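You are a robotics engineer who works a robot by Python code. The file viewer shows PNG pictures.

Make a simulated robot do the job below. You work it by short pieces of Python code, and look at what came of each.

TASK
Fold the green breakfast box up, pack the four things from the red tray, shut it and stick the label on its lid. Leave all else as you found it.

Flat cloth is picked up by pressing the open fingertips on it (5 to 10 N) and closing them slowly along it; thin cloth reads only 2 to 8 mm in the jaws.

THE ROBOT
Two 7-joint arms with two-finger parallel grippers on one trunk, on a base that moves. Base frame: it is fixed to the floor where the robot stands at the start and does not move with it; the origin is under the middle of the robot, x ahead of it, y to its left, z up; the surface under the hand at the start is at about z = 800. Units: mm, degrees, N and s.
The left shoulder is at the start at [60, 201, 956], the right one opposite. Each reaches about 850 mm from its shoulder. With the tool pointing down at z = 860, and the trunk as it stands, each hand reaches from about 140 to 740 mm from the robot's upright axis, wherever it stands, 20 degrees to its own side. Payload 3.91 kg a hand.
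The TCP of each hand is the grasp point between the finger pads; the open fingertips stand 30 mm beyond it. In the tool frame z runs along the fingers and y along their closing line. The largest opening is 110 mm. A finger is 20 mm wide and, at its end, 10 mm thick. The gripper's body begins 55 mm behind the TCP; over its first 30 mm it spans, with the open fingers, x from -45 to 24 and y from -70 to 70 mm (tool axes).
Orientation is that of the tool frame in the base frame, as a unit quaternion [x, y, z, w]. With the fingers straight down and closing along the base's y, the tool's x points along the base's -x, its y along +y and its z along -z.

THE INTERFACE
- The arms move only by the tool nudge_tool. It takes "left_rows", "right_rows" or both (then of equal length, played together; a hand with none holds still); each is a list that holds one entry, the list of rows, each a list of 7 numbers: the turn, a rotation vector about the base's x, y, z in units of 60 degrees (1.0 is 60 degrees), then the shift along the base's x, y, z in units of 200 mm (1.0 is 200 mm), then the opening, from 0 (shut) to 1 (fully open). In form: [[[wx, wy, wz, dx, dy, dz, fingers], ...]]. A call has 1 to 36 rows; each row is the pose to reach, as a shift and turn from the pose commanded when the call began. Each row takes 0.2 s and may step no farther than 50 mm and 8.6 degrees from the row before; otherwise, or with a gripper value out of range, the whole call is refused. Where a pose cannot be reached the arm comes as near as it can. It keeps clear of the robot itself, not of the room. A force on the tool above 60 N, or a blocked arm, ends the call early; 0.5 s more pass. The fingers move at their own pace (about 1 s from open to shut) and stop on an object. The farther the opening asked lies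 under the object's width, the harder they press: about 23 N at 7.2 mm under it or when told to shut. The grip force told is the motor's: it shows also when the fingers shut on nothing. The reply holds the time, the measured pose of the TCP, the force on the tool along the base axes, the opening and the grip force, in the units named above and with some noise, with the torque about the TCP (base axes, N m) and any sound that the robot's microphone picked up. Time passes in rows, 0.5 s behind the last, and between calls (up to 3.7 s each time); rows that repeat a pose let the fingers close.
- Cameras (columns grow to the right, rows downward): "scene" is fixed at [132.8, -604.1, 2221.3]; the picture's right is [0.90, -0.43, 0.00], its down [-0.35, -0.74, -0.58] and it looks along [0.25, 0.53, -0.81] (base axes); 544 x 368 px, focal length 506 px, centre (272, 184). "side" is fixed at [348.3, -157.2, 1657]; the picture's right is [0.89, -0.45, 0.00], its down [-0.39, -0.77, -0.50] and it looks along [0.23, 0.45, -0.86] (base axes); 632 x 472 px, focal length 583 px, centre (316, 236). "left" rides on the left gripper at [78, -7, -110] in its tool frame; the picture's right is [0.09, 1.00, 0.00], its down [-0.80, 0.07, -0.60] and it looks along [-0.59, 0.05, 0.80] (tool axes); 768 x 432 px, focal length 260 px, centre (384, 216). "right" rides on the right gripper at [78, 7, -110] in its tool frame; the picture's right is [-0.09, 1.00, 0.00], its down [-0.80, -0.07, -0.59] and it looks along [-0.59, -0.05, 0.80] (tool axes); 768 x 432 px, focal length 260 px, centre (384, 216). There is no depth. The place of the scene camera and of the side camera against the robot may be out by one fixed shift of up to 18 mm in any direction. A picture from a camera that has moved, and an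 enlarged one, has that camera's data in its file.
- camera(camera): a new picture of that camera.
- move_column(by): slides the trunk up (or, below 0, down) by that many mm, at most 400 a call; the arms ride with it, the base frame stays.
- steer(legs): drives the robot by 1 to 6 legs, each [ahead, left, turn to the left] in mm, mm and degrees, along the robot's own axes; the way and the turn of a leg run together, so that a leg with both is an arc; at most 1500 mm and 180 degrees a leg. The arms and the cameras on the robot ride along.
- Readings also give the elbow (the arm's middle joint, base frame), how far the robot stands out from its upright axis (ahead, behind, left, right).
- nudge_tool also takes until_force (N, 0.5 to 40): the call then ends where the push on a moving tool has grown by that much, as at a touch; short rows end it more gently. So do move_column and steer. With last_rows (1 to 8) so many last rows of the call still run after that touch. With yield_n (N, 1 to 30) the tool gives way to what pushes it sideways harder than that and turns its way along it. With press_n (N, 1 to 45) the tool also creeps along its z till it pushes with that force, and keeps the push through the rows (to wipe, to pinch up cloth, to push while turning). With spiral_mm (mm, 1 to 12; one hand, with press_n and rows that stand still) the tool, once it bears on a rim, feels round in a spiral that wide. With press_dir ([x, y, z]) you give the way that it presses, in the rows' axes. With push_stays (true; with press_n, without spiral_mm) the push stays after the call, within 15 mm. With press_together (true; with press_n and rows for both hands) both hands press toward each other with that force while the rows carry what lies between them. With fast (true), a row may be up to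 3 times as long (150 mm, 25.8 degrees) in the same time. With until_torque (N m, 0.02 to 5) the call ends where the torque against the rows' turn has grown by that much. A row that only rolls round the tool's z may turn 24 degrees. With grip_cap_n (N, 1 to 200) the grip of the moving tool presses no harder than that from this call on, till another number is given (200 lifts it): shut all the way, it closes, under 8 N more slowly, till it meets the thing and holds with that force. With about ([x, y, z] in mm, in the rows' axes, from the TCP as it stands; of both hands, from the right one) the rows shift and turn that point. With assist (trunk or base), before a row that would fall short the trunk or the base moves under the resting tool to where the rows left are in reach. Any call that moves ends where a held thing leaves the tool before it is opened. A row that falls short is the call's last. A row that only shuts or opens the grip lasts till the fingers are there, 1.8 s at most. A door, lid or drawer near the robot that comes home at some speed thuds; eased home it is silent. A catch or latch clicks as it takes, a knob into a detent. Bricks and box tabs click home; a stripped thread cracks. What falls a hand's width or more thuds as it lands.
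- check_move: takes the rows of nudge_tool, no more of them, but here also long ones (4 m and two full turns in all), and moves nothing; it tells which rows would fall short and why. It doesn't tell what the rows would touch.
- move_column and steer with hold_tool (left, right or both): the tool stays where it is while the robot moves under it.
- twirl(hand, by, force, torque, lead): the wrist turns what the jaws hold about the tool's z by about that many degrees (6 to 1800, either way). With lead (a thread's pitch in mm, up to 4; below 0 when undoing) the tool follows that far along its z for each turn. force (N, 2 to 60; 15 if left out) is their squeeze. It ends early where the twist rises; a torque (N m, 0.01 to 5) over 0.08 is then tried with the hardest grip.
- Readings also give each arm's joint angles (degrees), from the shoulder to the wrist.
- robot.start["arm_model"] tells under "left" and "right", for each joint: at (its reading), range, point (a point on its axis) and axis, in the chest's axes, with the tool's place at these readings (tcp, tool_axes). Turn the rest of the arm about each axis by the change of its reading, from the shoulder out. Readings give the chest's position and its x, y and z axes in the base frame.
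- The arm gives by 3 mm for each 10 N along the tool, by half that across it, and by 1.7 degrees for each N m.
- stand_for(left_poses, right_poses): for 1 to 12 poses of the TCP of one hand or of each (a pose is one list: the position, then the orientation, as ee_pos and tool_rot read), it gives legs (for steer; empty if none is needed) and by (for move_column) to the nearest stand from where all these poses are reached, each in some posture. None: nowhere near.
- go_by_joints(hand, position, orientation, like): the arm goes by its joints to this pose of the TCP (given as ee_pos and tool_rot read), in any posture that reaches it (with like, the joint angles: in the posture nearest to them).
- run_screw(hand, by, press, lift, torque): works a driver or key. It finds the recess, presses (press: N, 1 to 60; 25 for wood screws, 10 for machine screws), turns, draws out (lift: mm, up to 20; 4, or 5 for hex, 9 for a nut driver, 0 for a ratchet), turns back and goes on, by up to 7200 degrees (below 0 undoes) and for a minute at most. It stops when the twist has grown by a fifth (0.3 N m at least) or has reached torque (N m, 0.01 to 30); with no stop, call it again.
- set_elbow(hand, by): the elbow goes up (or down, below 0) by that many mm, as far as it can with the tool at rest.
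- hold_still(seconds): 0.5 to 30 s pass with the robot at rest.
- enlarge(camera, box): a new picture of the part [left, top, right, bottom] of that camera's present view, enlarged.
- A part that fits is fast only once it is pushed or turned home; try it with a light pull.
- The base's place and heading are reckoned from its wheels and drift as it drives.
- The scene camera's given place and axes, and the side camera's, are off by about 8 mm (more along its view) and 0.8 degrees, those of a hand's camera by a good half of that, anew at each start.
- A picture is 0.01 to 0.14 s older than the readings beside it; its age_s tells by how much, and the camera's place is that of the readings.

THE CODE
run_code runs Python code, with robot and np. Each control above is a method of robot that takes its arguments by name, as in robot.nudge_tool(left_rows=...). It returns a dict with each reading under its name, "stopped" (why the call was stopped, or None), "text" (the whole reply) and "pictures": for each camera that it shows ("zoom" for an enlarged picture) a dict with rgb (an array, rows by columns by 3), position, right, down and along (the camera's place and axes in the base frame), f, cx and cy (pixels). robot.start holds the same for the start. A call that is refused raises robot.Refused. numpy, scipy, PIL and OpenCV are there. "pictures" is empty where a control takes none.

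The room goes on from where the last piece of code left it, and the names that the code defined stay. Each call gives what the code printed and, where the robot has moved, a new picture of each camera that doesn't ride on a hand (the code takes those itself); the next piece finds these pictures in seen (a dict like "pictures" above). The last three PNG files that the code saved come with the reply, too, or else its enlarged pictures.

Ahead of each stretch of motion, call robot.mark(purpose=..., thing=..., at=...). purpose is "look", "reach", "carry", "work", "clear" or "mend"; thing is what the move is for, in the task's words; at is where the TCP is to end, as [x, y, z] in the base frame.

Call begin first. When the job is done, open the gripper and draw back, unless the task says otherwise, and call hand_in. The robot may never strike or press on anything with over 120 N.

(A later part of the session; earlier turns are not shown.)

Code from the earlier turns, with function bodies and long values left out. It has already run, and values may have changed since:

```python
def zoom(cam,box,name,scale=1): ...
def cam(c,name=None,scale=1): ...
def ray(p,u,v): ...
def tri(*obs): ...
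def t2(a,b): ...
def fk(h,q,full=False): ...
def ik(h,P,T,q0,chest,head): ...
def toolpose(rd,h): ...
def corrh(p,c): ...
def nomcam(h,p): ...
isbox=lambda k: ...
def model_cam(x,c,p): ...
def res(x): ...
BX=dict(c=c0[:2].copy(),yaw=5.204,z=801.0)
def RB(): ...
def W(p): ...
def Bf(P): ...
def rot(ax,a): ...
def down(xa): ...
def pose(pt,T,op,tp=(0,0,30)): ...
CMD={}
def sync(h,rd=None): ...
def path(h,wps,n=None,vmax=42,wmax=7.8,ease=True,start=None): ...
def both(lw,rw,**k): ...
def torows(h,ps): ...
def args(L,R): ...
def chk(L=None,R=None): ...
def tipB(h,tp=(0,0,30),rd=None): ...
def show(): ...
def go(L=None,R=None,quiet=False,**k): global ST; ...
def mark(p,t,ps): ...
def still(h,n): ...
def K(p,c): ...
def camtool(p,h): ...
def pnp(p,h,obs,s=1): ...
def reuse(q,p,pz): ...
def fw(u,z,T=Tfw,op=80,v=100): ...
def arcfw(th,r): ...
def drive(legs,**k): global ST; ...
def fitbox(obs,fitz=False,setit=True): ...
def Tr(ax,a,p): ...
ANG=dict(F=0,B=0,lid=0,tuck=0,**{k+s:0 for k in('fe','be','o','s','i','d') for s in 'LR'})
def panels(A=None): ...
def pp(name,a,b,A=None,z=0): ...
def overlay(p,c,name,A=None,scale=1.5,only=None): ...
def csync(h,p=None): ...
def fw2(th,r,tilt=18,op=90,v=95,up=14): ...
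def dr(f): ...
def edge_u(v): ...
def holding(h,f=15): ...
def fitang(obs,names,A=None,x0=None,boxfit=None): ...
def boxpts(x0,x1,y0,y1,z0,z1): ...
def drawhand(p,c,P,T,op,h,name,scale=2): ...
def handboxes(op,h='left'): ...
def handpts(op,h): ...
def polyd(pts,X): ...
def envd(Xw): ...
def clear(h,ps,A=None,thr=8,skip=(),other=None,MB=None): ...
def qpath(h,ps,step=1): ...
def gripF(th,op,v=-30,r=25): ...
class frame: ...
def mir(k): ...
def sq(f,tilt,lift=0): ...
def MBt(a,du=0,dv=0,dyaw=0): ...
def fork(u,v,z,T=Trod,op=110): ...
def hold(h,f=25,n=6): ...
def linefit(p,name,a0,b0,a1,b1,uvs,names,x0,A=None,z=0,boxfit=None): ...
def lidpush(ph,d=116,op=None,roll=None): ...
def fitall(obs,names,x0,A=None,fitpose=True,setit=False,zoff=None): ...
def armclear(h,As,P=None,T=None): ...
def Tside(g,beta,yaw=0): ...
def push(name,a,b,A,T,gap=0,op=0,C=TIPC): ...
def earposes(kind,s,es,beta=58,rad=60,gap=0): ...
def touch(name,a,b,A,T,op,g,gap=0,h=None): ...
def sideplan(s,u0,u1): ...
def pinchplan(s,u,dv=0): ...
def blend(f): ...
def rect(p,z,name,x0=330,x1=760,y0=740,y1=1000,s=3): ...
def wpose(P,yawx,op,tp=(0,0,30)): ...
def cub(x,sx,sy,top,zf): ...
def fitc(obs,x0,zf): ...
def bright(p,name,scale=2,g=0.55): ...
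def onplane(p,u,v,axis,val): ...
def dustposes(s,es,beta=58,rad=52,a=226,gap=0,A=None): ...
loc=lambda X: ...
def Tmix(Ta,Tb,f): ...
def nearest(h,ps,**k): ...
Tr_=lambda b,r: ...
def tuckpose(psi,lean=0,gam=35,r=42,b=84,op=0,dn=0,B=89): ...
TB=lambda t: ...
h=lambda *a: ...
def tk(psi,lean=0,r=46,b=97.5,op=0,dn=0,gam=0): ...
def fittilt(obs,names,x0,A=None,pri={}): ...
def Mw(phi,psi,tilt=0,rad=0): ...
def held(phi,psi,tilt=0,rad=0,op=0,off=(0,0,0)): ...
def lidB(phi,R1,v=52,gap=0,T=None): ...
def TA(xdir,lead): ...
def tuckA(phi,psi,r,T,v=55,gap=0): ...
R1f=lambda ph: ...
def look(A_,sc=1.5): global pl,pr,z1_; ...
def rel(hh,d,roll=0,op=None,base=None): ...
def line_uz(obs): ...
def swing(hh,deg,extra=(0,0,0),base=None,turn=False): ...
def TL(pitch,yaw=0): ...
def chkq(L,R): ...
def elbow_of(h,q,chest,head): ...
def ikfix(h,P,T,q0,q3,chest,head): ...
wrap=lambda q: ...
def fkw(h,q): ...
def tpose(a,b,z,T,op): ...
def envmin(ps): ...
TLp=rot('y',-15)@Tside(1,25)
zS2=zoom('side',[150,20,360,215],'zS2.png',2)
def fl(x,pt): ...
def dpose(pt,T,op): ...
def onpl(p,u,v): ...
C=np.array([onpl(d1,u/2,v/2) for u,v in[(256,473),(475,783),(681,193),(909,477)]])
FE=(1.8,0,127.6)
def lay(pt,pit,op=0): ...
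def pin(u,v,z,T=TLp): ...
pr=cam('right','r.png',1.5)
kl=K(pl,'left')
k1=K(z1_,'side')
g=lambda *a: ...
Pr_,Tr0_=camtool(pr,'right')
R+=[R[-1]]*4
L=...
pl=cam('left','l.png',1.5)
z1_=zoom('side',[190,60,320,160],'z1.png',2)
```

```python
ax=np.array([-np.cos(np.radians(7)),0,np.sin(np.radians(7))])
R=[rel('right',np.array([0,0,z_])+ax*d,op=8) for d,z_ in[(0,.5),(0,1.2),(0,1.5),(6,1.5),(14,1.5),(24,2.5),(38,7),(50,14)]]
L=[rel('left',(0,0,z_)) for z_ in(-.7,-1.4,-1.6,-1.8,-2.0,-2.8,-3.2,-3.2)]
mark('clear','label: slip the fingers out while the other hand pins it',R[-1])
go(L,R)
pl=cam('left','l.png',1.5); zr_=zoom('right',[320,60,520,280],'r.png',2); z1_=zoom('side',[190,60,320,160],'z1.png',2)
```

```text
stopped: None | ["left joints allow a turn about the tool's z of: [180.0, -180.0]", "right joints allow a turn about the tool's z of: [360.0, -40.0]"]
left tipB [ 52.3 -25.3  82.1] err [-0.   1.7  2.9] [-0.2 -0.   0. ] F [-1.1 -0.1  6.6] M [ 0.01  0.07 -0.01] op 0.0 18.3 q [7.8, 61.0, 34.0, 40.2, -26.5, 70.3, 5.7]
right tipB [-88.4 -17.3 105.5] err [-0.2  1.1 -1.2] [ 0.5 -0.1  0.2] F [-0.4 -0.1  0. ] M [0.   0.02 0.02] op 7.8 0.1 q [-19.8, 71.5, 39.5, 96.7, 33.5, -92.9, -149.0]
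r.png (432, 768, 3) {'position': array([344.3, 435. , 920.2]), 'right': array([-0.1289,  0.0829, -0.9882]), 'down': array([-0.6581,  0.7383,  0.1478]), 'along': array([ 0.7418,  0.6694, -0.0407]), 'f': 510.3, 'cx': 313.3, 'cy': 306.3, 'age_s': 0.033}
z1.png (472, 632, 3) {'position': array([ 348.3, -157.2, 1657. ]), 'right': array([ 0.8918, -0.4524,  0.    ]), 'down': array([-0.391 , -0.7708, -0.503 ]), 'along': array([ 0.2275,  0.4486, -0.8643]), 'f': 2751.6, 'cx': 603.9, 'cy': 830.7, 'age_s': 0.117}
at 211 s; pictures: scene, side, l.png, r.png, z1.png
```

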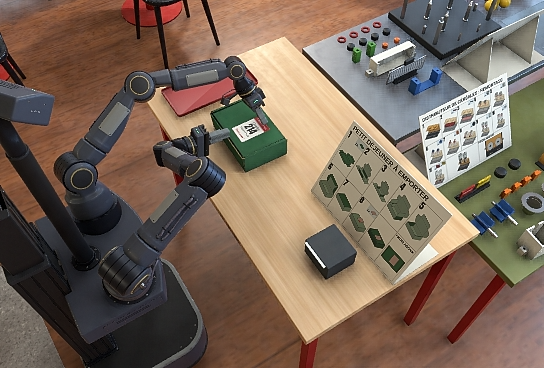

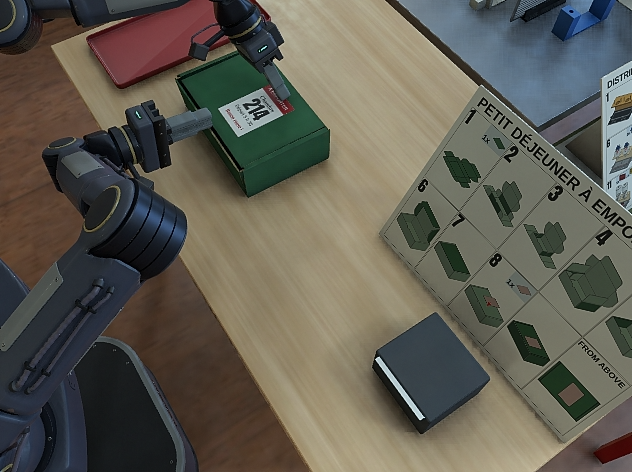

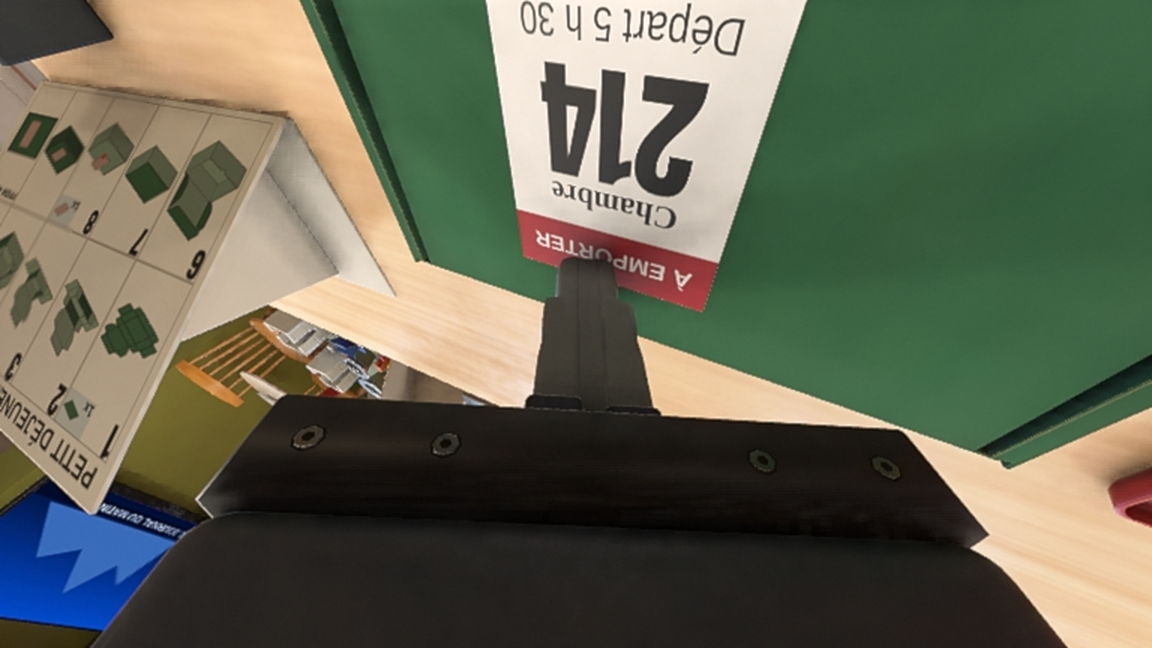

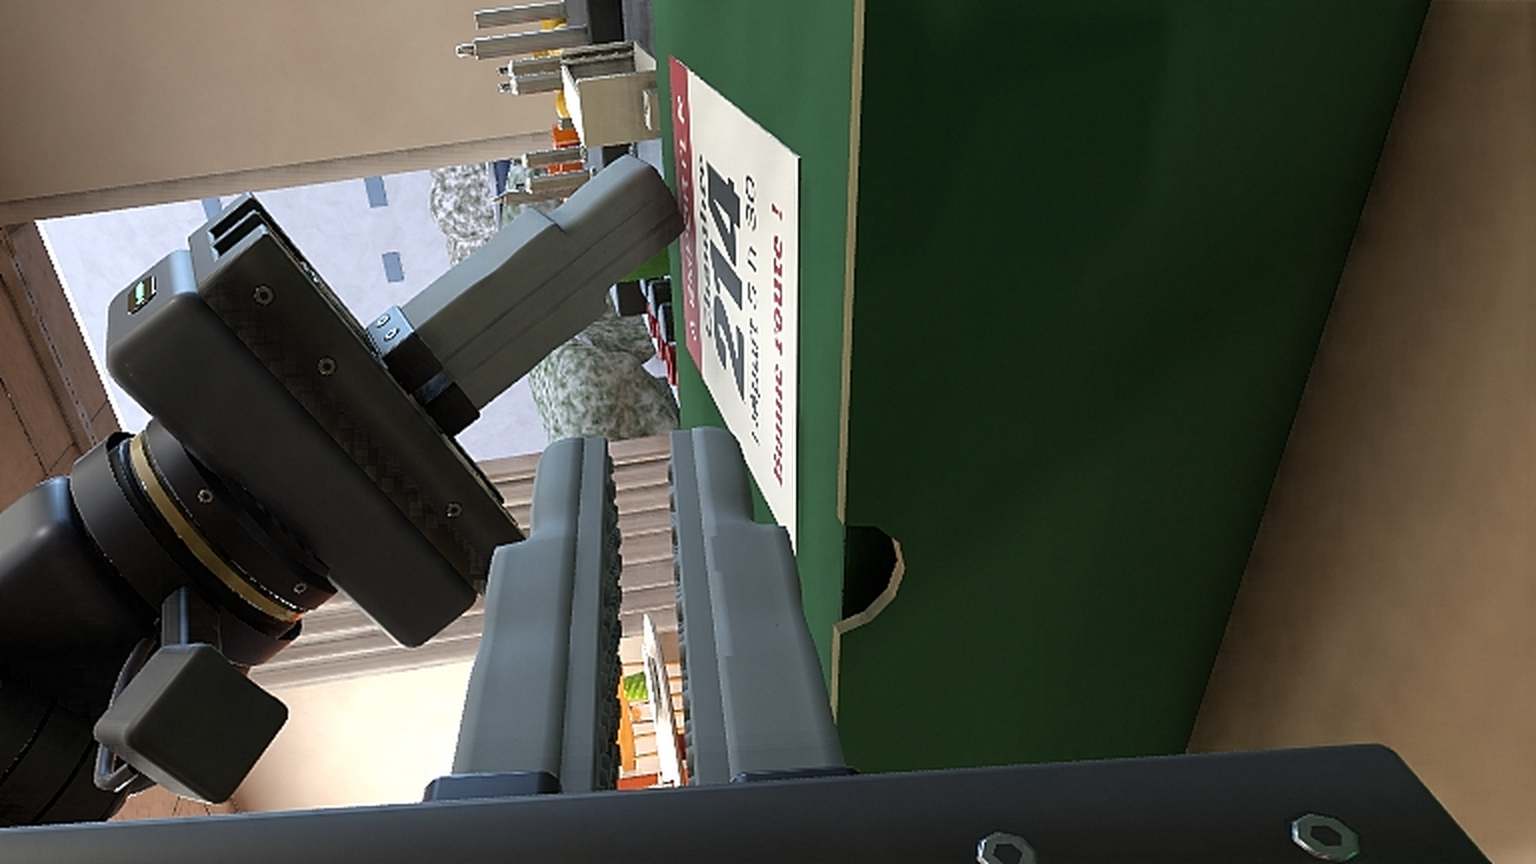

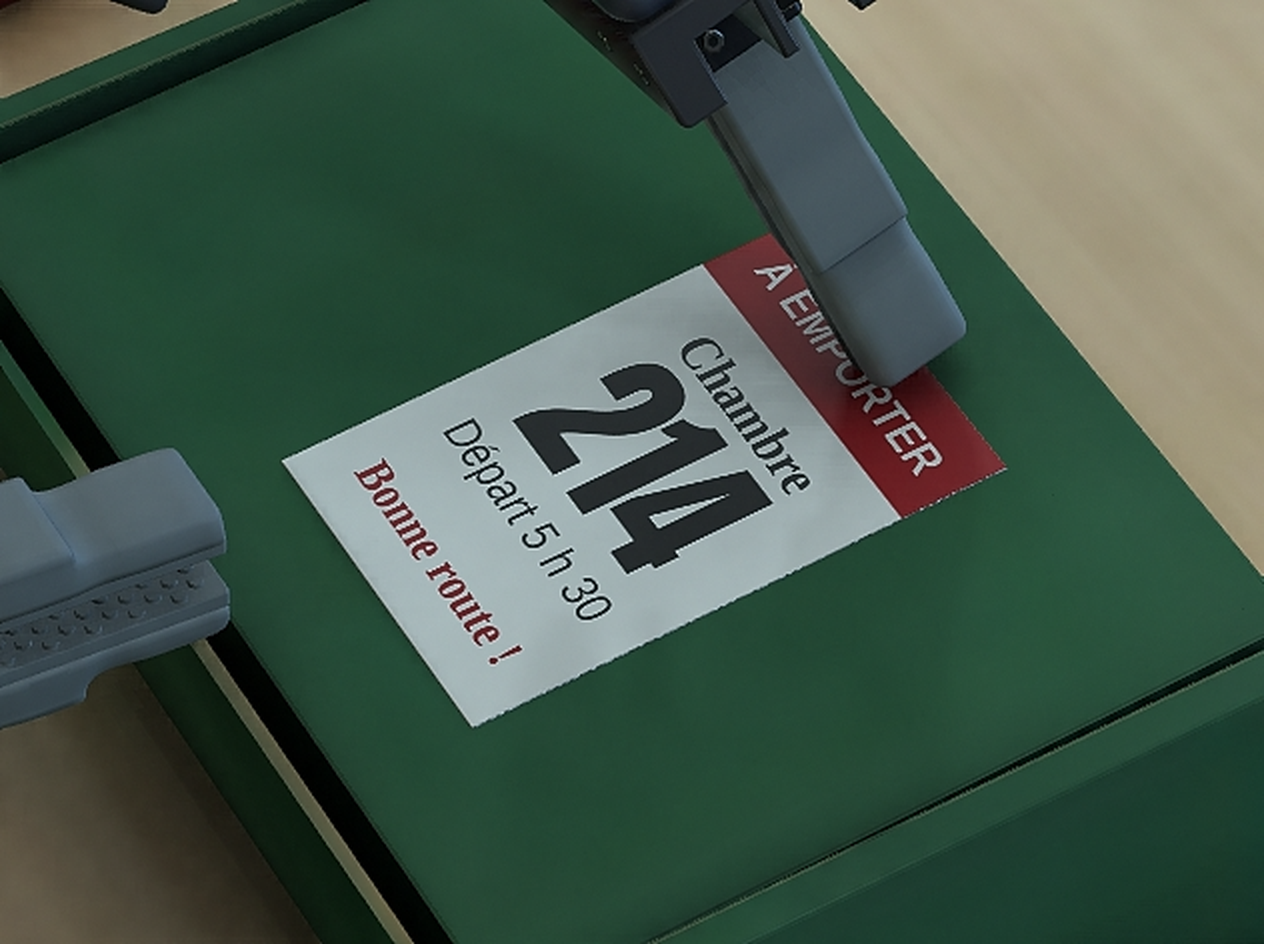

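```python
zbefore=z1_
R=path('right',[pose((-125,-60,122),TL(12),50),pose((-160,-130,140),TL(20),110)],n=6)
L=[rel('left',(0,0,z_)) for z_ in(-1.8,-3.2,-3.2,-3.2,-1.0,0.8)]
t=chkq(L,R); print(t); assert t.startswith('every')
mark('work','label: press it onto the lid',L[-1])
go(L,R)
L=[rel('left',(-d,0,-0.042*d)) for d in(5,15,28,42,56,70,82,90,90)]
nearest('left',L,thr=30,other=[CMD['right']],skip=list(panels()))
mark('work','label: smooth it down along its length',L[-1])
go(L,None,press_n=4.5,press_dir=[0,0,-1])
pl=cam('left','l.png',1.5); z1_=zoom('side',[150,20,360,215],'z1.png',2)
```

```text
every row is in reach
stopped: None | ["left joints allow a turn about the tool's z of: [180.0, -180.0]", "right joints allow a turn about the tool's z of: [350.0, -30.0]"]
left tipB [ 52.3 -25.3  82.4] err [-0.   1.7  2.4] [-0.2 -0.1  0. ] F [ 0.4 -0.6  6.2] M [ 0.02 -0.01  0.01] op 0.0 18.1 q [7.8, 60.8, 34.0, 40.3, -26.4, 70.3, 5.7]
right tipB [-160.  -130.   139.2] err [ 0.  -0.1 -0.8] [0.2 0.1 0.2] F [0.7 1.1 0.5] M [-0.01  0.    0.01] op 109.9 0.0 q [-5.2, 50.6, 53.9, 122.1, 53.1, -90.6, -150.9]
left near: {}
stopped: None | ["left joints allow a turn about the tool's z of: [200.0, -200.0]"]
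left tipB [-36.2 -24.2  82. ] err [0. 0. 0.] [0. 0. 0.] F [ 3.1 -0.6  4.6] M [-0.08 -0.07  0.02] op 0.0 17.9 q [16.3, 44.5, 34.9, 72.9, -23.7, 55.5, 11.3]
right tipB [-159.8 -129.7  139.1] err [ 0.3  0.1 -0.9] [0.3 0.1 0.2] F [-0.7 -0.2  0. ] M [-0.01 -0.03  0.01] op 109.9 0.0 q [-5.2, 50.6, 53.9, 122.0, 53.1, -90.6, -150.9]
z1.png (472, 632, 3) {'position': array([ 348.3, -157.2, 1657. ]), 'right': array([ 0.8918, -0.4524,  0.    ]), 'down': array([-0.391 , -0.7708, -0.503 ]), 'along': array([ 0.2275,  0.4486, -0.8643]), 'f': 1411.1, 'cx': 463.7, 'cy': 522.8, 'age_s': 0.102}
at 215 s; pictures: scene, side, l.png, z1.png
```

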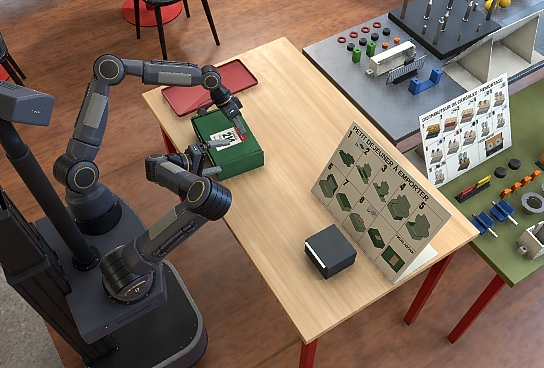

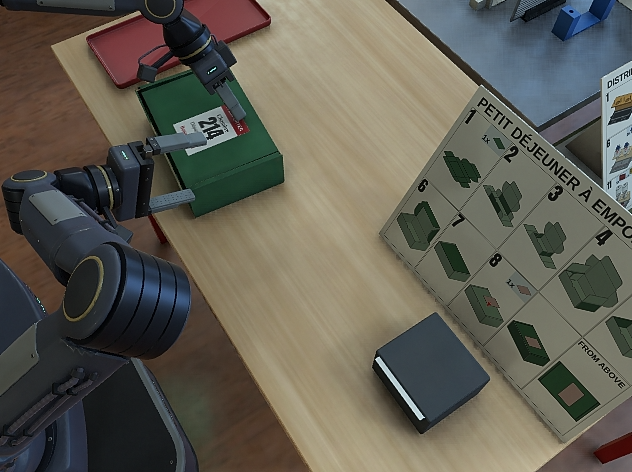

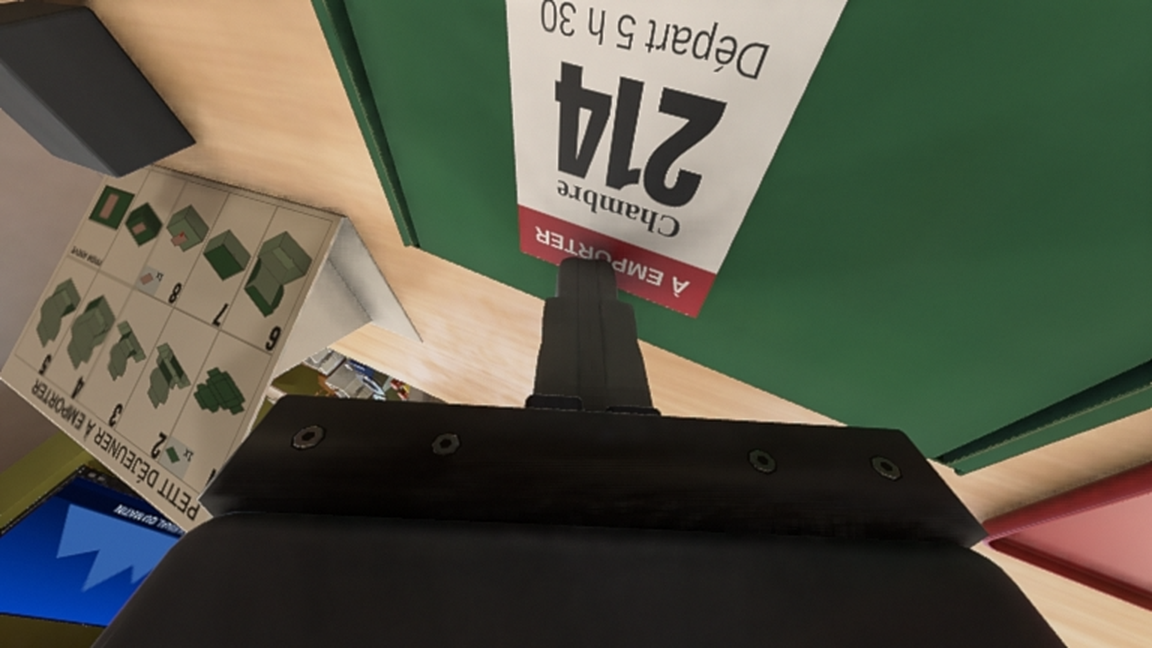

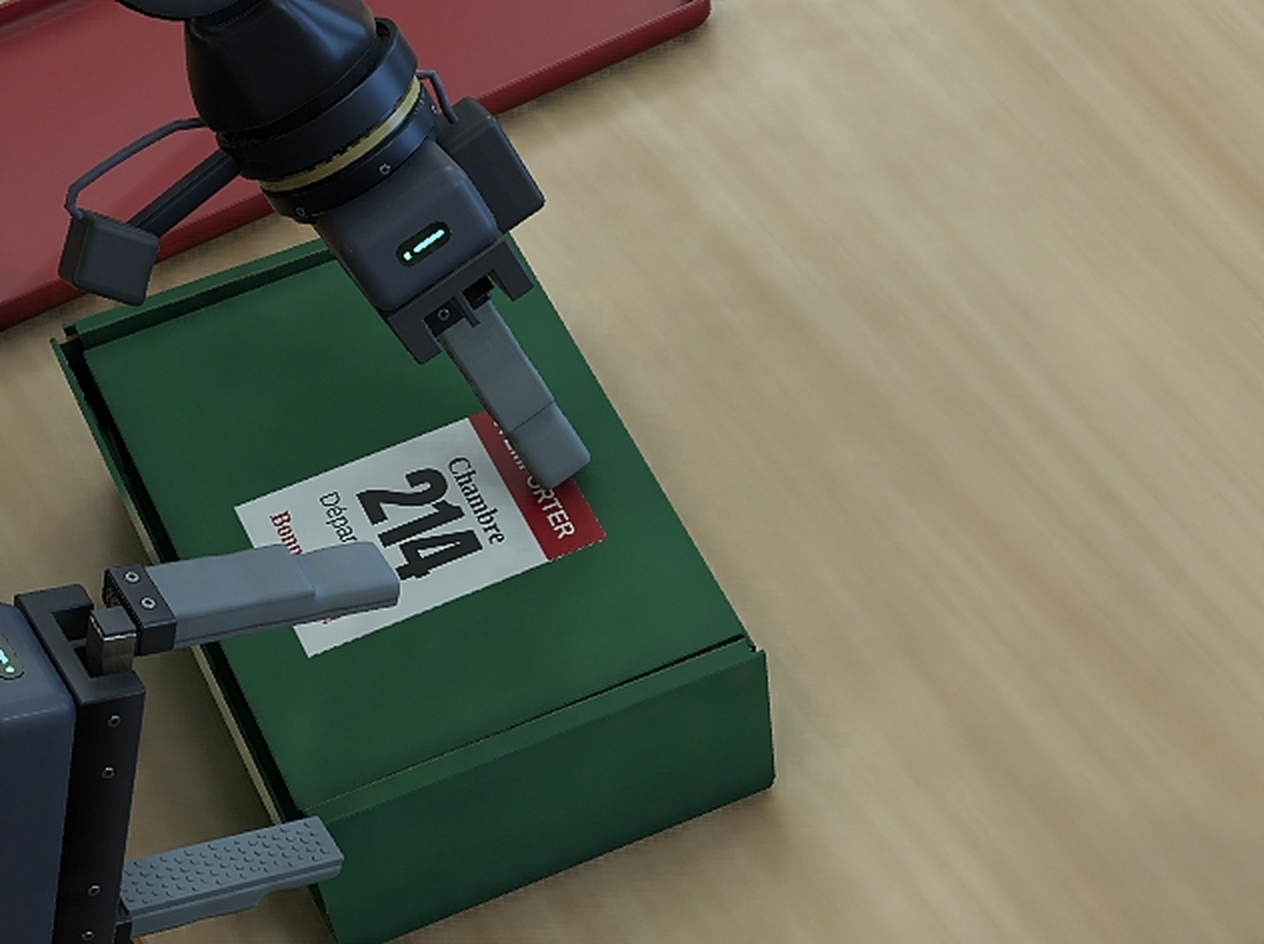

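```python
import inspect
print(CMD, BX)
show()
```

```text
{'left': (array([518.1, 536.6, 911.9]), array([[-0.95995074,  0.01986443,  0.27946374],
       [-0.0973197 ,  0.91172943, -0.39909689],
       [-0.26272315, -0.41031068, -0.87328214]]), 0.0), 'right': (array([385.4583542 , 404.63643327, 953.9606043 ]), array([[ 9.69424796e-02, -3.40409224e-01,  9.35266655e-01],
       [-9.95289986e-01, -3.31562808e-02,  9.10961327e-02],
       [-2.77555756e-16, -9.39692621e-01, -3.42020143e-01]]), 109.99999999999999)} {'c': array([560.16022922, 552.26781213]), 'yaw': np.float64(5.56313182437886), 'z': 803.7}
left tipB [-36.2 -24.2  82. ] err [0. 0. 0.] [0. 0. 0.] F [ 3.1 -0.6  4.6] M [-0.08 -0.07  0.02] op 0.0 17.9 q [16.3, 44.5, 34.9, 72.9, -23.7, 55.5, 11.3]
right tipB [-159.8 -129.7  139.1] err [ 0.3  0.1 -0.9] [0.3 0.1 0.2] F [-0.7 -0.2  0. ] M [-0.01 -0.03  0.01] op 109.9 0.0 q [-5.2, 50.6, 53.9, 122.0, 53.1, -90.6, -150.9]
at 215 s; pictures: none, as the robot has not moved
```

```python
ps=cam('side','side.png',2); pl=cam('left','left.png',1.5); pr=cam('right','right.png',1.5)
```

```text
at 215 s; pictures: side.png, left.png, right.png
```

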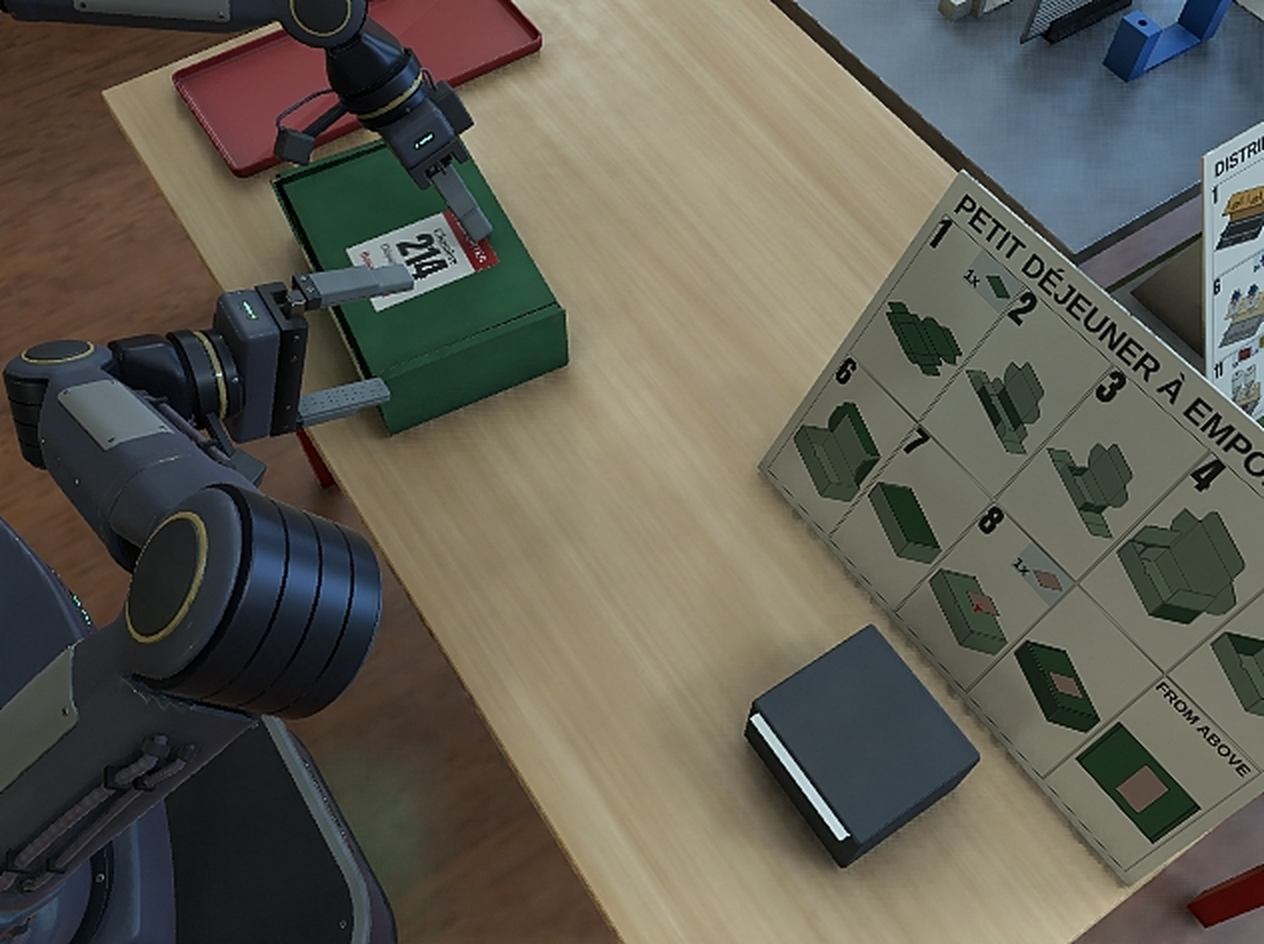

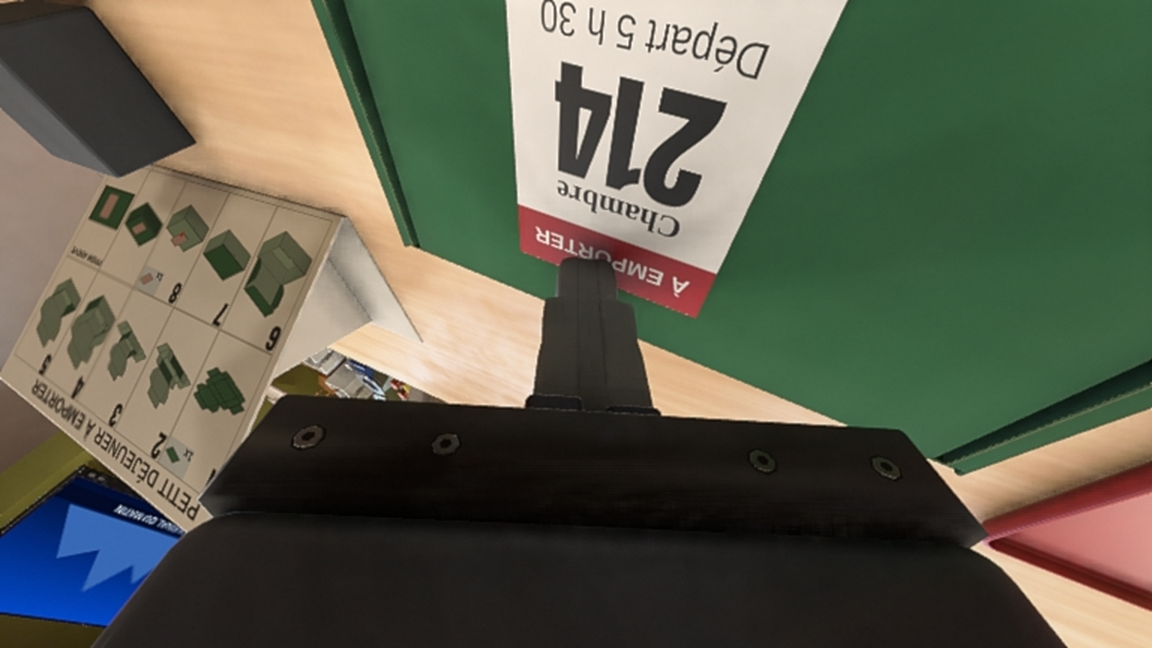

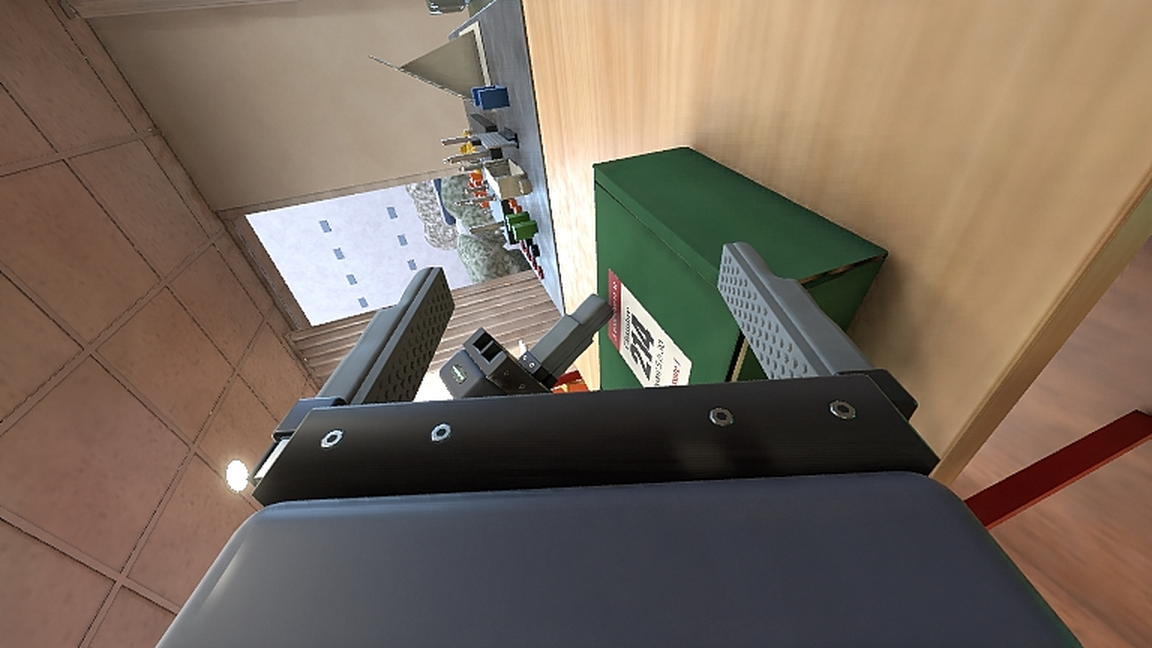

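```python
z1=zoom('side',[125,55,295,225],'z1.png',1.5)
z2=zoom('side',[450,270,632,450],'z2.png',1.5)
print(ANG)
from PIL import Image
Image.fromarray(robot.start['pictures']['side']['rgb']).resize((1264,944),Image.LANCZOS).save('s0.png')
```

```text
z1.png (472, 632, 3) {'position': array([ 348.3, -157.2, 1657. ]), 'right': array([ 0.8918, -0.4524,  0.    ]), 'down': array([-0.391 , -0.7708, -0.503 ]), 'along': array([ 0.2275,  0.4486, -0.8643]), 'f': 1618.6, 'cx': 610.3, 'cy': 502.5, 'age_s': 0.102}
z2.png (472, 632, 3) {'position': array([ 348.3, -157.2, 1657. ]), 'right': array([ 0.8918, -0.4524,  0.    ]), 'down': array([-0.391 , -0.7708, -0.503 ]), 'along': array([ 0.2275,  0.4486, -0.8643]), 'f': 1528.7, 'cx': -196.6, 'cy': -89.2, 'age_s': 0.102}
{'F': 86.3, 'B': 92.6, 'lid': 89.8, 'tuck': 88, 'feL': 89, 'feR': 88, 'beL': 89, 'beR': 88, 'oL': 90, 'oR': 90, 'sL': 90, 'sR': 90, 'iL': 90, 'iR': 90, 'dL': 89, 'dR': 95}
at 215 s; pictures: z1.png, z2.png, s0.png
```

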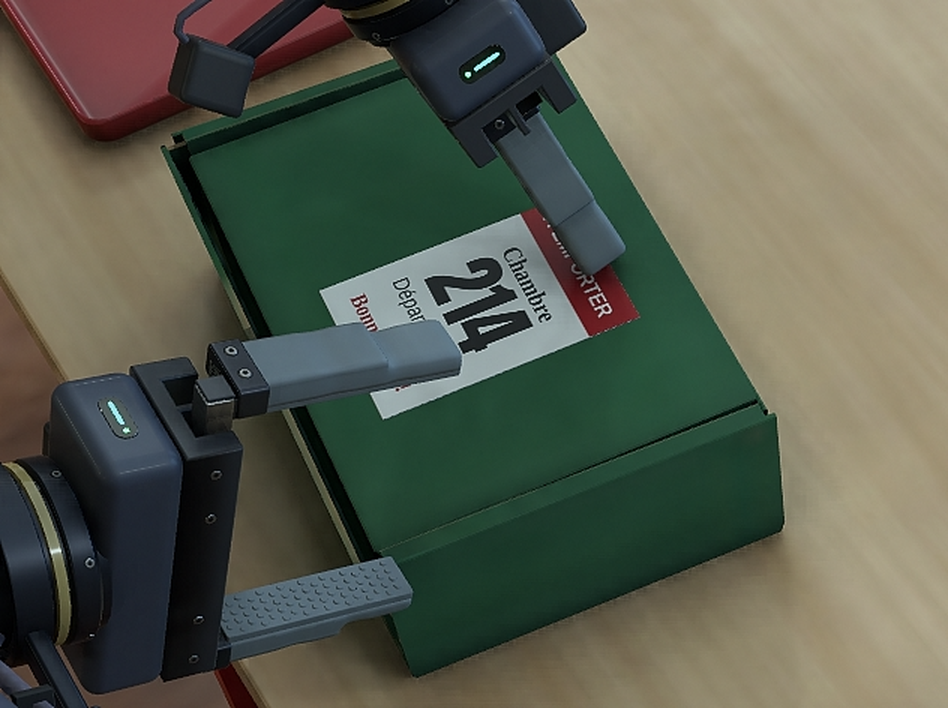

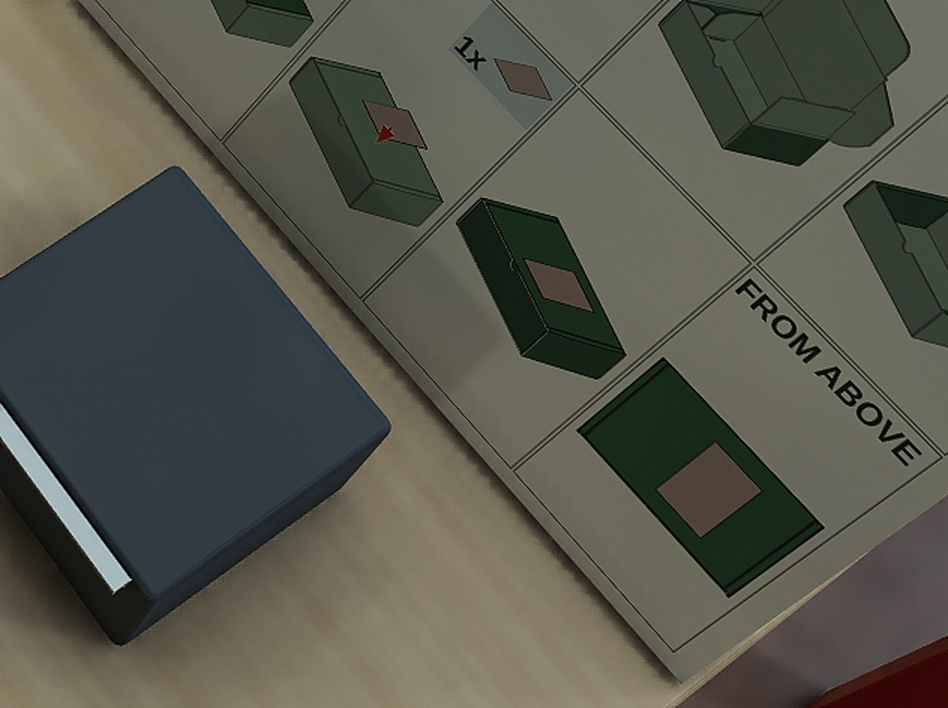

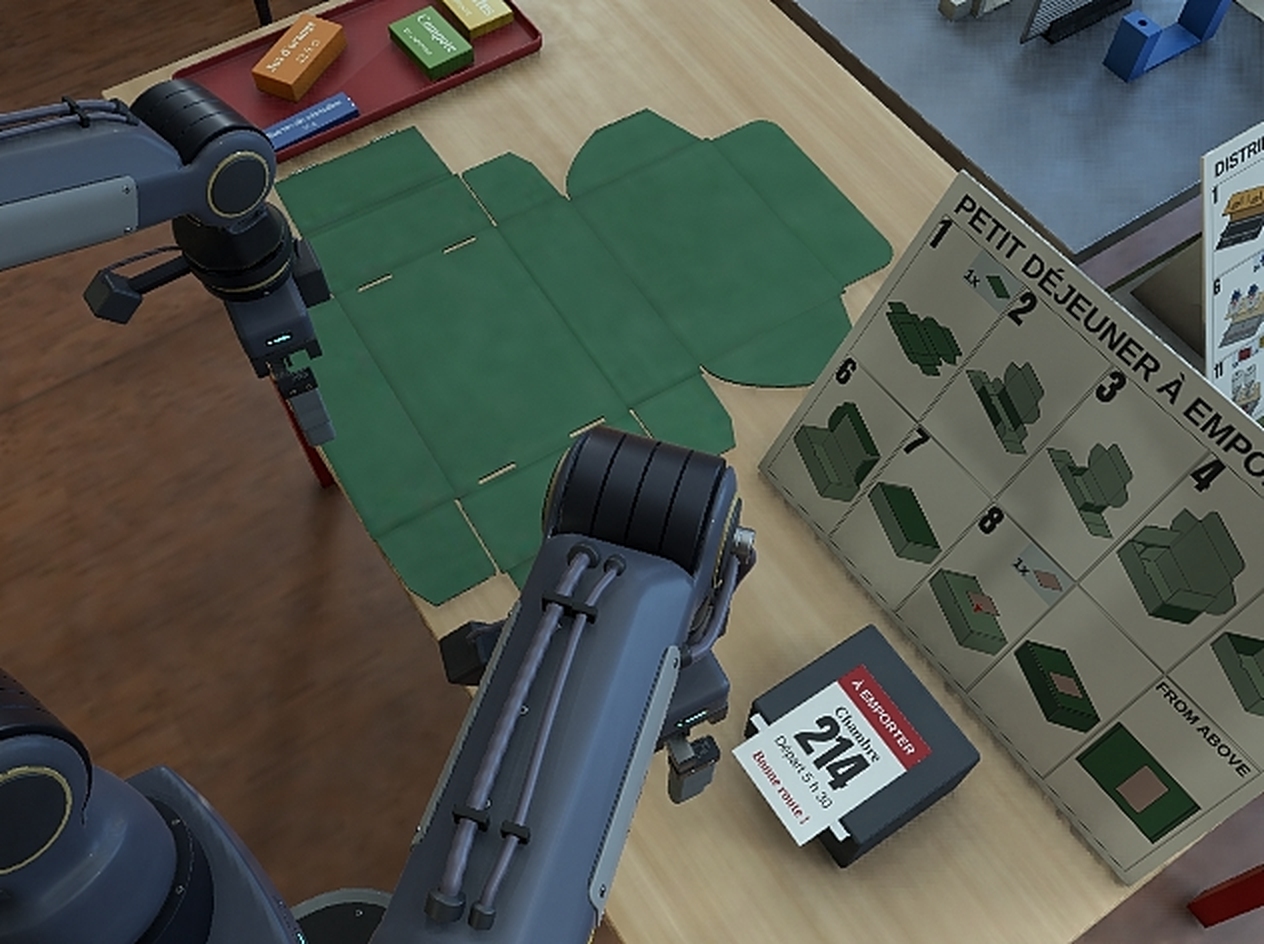

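```python
Z=K(z1,'side')
def onz(p,u,v,z):
    o,d=ray(p,u,v); return o+d*(z-o[2])/d[2]
zc=BX['z']-2.7
# pixel coordinates in z1.png (1.5x)
lab=[(320,291,76),(384,419,76),(639,318,80.5)]
for u,v,h in lab:
    X=onz(Z,u/1.5,v/1.5,zc+h); print('label',X.round(1),Bf(X).round(1))
for n,(u,v,h) in dict(fr=(414,677,0),br=(784,529,0),brt=(775,414,80),lidfl=(191,158,75),lidbr=(757,401,82),lidfr=(381,552,75),flt=(178,134,80)).items():
    X=onz(Z,u/1.5,v/1.5,zc+h); print(n,X.round(1),Bf(X).round(1))
S0=K(robot.start['pictures']['side'],'side')
c0=np.mean([onz(S0,u/2,v/2,zc) for u,v in [(345,295),(495,225),(630,410),(458,500)]],axis=0); print('start floor centre',c0)
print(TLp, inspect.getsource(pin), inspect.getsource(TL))
```

```text
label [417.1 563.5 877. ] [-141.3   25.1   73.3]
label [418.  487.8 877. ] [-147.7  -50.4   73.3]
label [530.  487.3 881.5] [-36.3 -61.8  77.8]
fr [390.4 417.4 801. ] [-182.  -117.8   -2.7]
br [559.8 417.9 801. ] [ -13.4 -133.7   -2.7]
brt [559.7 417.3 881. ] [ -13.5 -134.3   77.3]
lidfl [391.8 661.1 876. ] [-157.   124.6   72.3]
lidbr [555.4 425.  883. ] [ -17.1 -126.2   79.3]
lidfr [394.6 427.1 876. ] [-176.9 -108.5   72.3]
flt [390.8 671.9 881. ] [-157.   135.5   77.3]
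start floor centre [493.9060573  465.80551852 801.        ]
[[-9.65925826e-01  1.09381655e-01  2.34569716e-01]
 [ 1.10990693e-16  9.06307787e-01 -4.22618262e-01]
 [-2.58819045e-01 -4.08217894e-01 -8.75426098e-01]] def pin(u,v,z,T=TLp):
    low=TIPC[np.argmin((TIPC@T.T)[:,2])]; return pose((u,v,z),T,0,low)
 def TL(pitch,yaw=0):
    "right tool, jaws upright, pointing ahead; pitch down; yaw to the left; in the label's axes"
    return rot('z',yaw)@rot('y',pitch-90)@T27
at 215 s; pictures: none, as the robot has not moved
```

```python
BX.update(c=np.array([475.,545.]),yaw=0.2)
b0=CMD['left']
wp=[rel('left',d,base=b0) for d in [(-3,-0.5,7),(-36,-6,6),(-43,-7,1)]]
Lp=path('left',wp,n=4)+[rel('left',(-43,-7,z),base=b0) for z in (-2.2,-4.5,-4.5,-4.5)]
print(chkq(Lp,None))
nearest('left',Lp,thr=30,other=[CMD['right']],skip=('lid','tuck','B','F','dL','dR'))
mark('work','label',Lp[-1])
r=go(Lp,None)
print(r['text'][-300:])
```

```text
every row is in reach
left near: {}
stopped: None | ['left_mean force: [0.21, 0.61, 8.5]', 'right_mean force: [-0.04, -0.06, 0.58]', "left joints allow a turn about the tool's z of: [210.0, -210.0]"]
left tipB [  7.  -31.2  79.7] err [-1.4 -3.6  2.2] [0. 0. 0.] F [-0.3  0.   9.4] M [-0.05  0.    0.01] op 0.0 18.2 q [19.0, 38.2, 35.5, 84.7, -22.1, 50.0, 12.9]
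right tipB [ -62.  -137.1  139.1] err [ 0.   0.2 -0.9] [0.2 0.1 0.2] F [-0.2  0.6  0.4] M [ 0.03 -0.    0.01] op 109.9 0.1 q [-5.2, 50.7, 53.8, 122.0, 53.0, -90.6, -150.9]
turn about the tool's z of: [210.0, -210.0]
trunk travel left (down, up): [-399.0, 191.0]
robot x, y, heading: [-76.9, 325.6, 7.1]
stands out: [602.0, 287.0, 436.0, 326.0]
chest position: [-73.9, 328.6, 954.9]
chest axes: [[0.9923, 0.1238, -0.0016], [-0.1238, 0.9923, -0.0005], [0.0015, 0.0007, 1.0]]
at 217 s; pictures: scene, side
```

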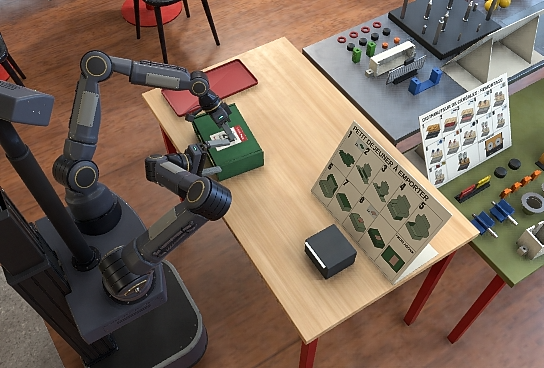

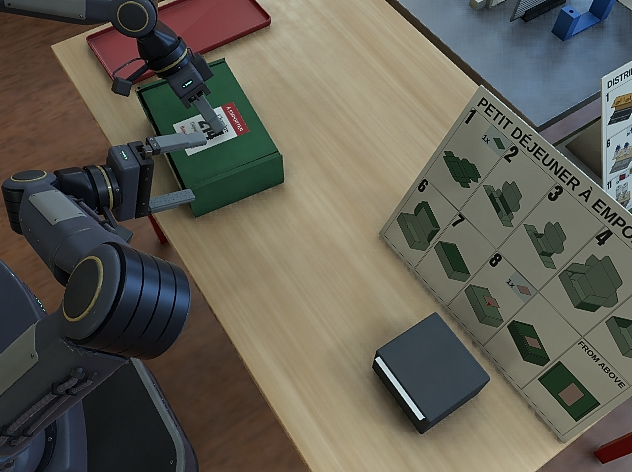

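```python
b0=CMD['left']
wp=[rel('left',d,base=b0) for d in [(-3,0,10),(-34,3,9.5),(-41,3,4)]]
Lp=path('left',wp,n=4)+[rel('left',(-41,3,z),base=b0) for z in (0.3,-2.4,-2.4,-2.4)]
print(chkq(Lp,None))
nearest('left',Lp,thr=30,other=[CMD['right']],skip=('lid','tuck','B','F','dL','dR'))
mark('work','label',Lp[-1])
r=go(Lp,None)
z1=zoom('side',[125,55,295,225],'z1.png',1.5)
pl=cam('left','left.png',1.5)
```

```text
every row is in reach
left near: {}
stopped: None | ['left_mean force: [0.5, 0.13, 10.75]', 'right_mean force: [-0.28, 0.14, -0.07]', "left joints allow a turn about the tool's z of: [210.0, -220.0]"]
left tipB [-34.  -27.7  80.1] err [-1.4 -3.1  5. ] [-0.1 -0.  -0.1] F [ 0.3  0.3 11.2] M [-0.08 -0.01  0.01] op 0.0 18.0 q [23.0, 32.1, 36.6, 94.4, -19.7, 46.1, 11.9]
right tipB [ -62.1 -137.1  139.1] err [-0.1  0.2 -0.9] [0.2 0.1 0.2] F [0.4 0.2 0.7] M [-0.02  0.    0.05] op 109.9 0.0 q [-5.2, 50.7, 53.8, 122.0, 53.0, -90.5, -150.9]
z1.png (472, 632, 3) {'position': array([ 348.3, -157.2, 1657. ]), 'right': array([ 0.8918, -0.4524,  0.    ]), 'down': array([-0.391 , -0.7708, -0.503 ]), 'along': array([ 0.2275,  0.4486, -0.8643]), 'f': 1618.6, 'cx': 610.3, 'cy': 502.5, 'age_s': 0.12}
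at 219 s; pictures: scene, side, z1.png, left.png
```

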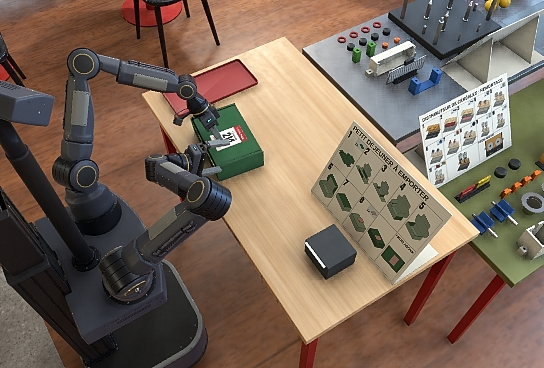

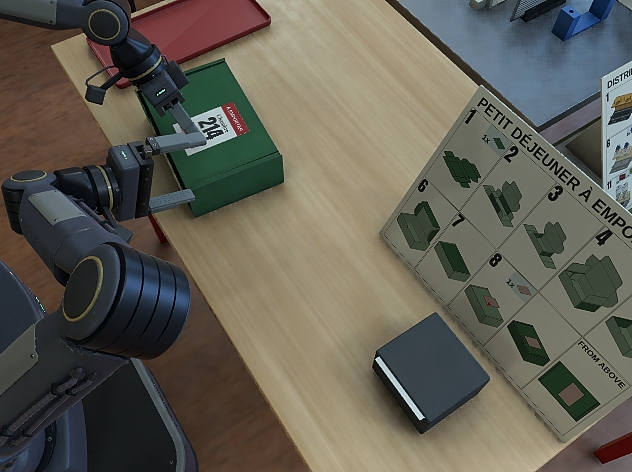

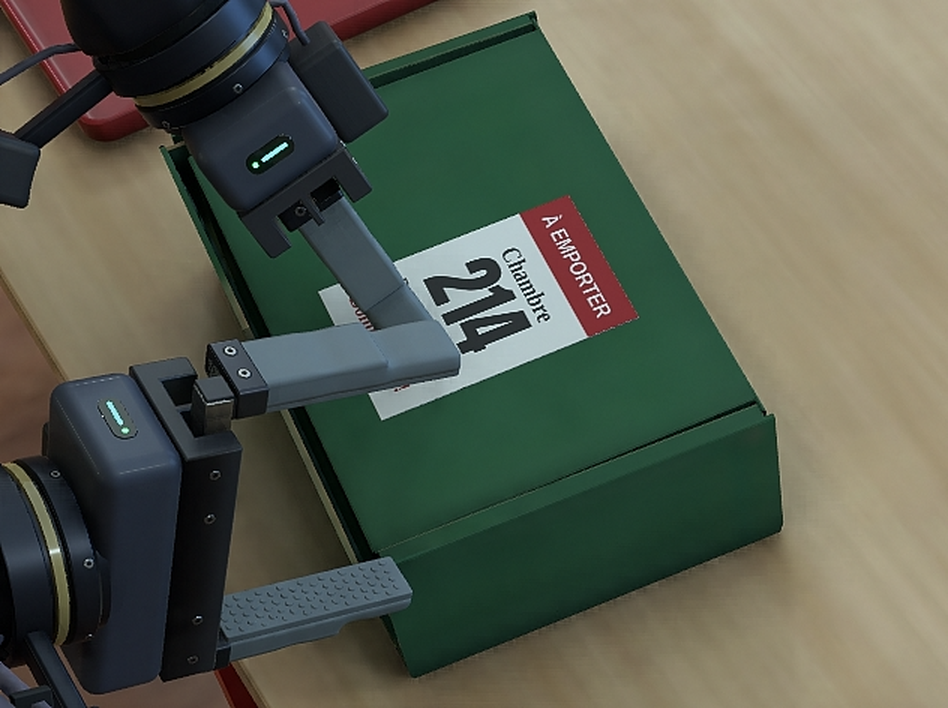

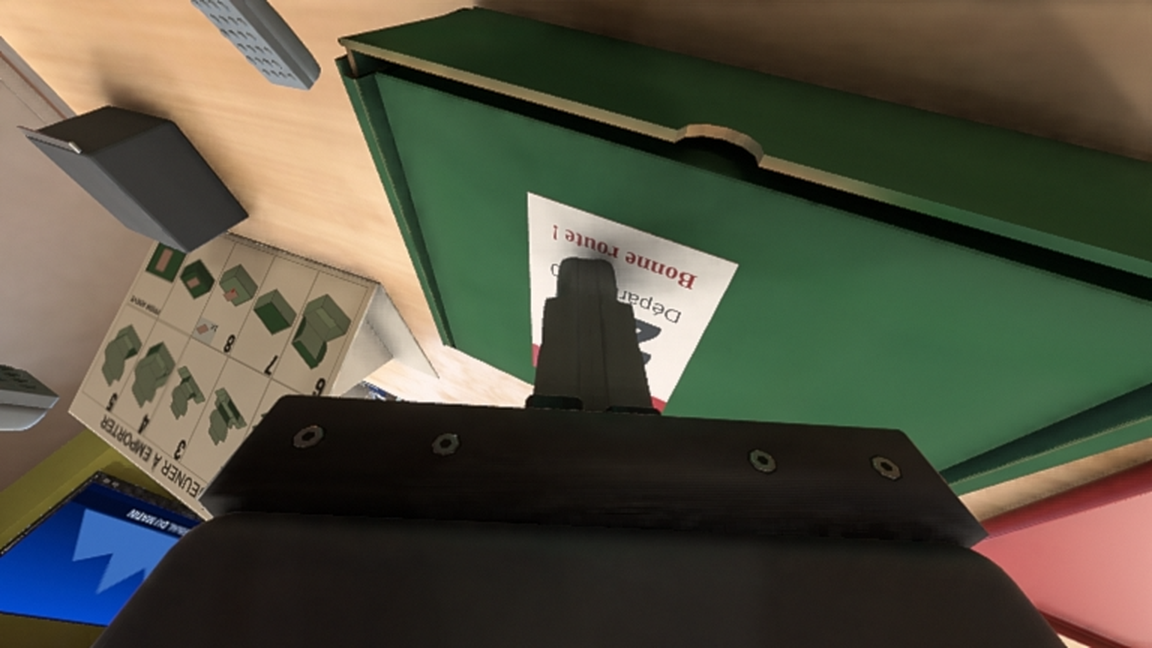

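```python
lw=[rel('left',(0,2,30),op=0),rel('left',(-15,35,95),op=55),rel('left',(-30,85,150),op=110)]
rw=[rel('right',(-15,-30,25)),rel('right',(-35,-110,75))]
Lp,Rp=both(lw,rw,vmax=32)
print(len(Lp),chkq(Lp,Rp))
d1=nearest('left',Lp[1:],thr=20,other=Rp[1:]); d2=nearest('right',Rp,thr=12,other=Lp)
txt=chkq(Lp,Rp)
if 'every row is in reach' in txt and d1>8 and d2>4:
    mark('clear','green breakfast box',Lp[-1])
    r=go(Lp,Rp)
    z1=zoom('side',[125,55,295,225],'z1.png',1.5)
    pl=cam('left','left.png',1.5); pr=cam('right','right.png',1.5)
```

```text
7 every row is in reach
left near: {}
right near: {}
stopped: None | ["left joints allow a turn about the tool's z of: [210.0, -180.0]", "right joints allow a turn about the tool's z of: [350.0, -10.0]"]
left tipB [-64.9  58.  223.5] err [-2.  -2.4 -1.5] [ 0.1  0.4 -0.5] F [ 0.5 -0.2 -0.7] M [0.   0.   0.01] op 110.3 0.1 q [32.5, 19.4, 42.8, 79.0, -9.2, 73.0, 1.4]
right tipB [ -98.3 -247.2  214.1] err [-1.3  0.1 -0.9] [0.2 0.1 0.2] F [-0.  -0.9 -0.2] M [0.   0.03 0.  ] op 109.9 0.0 q [25.6, 20.4, 79.4, 135.3, 69.3, -72.2, -157.9]
z1.png (472, 632, 3) {'position': array([ 348.3, -157.2, 1657. ]), 'right': array([ 0.8918, -0.4524,  0.    ]), 'down': array([-0.391 , -0.7708, -0.503 ]), 'along': array([ 0.2275,  0.4486, -0.8643]), 'f': 1618.6, 'cx': 610.3, 'cy': 502.5, 'age_s': 0.121}
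at 220 s; pictures: scene, side, z1.png, left.png, right.png
```

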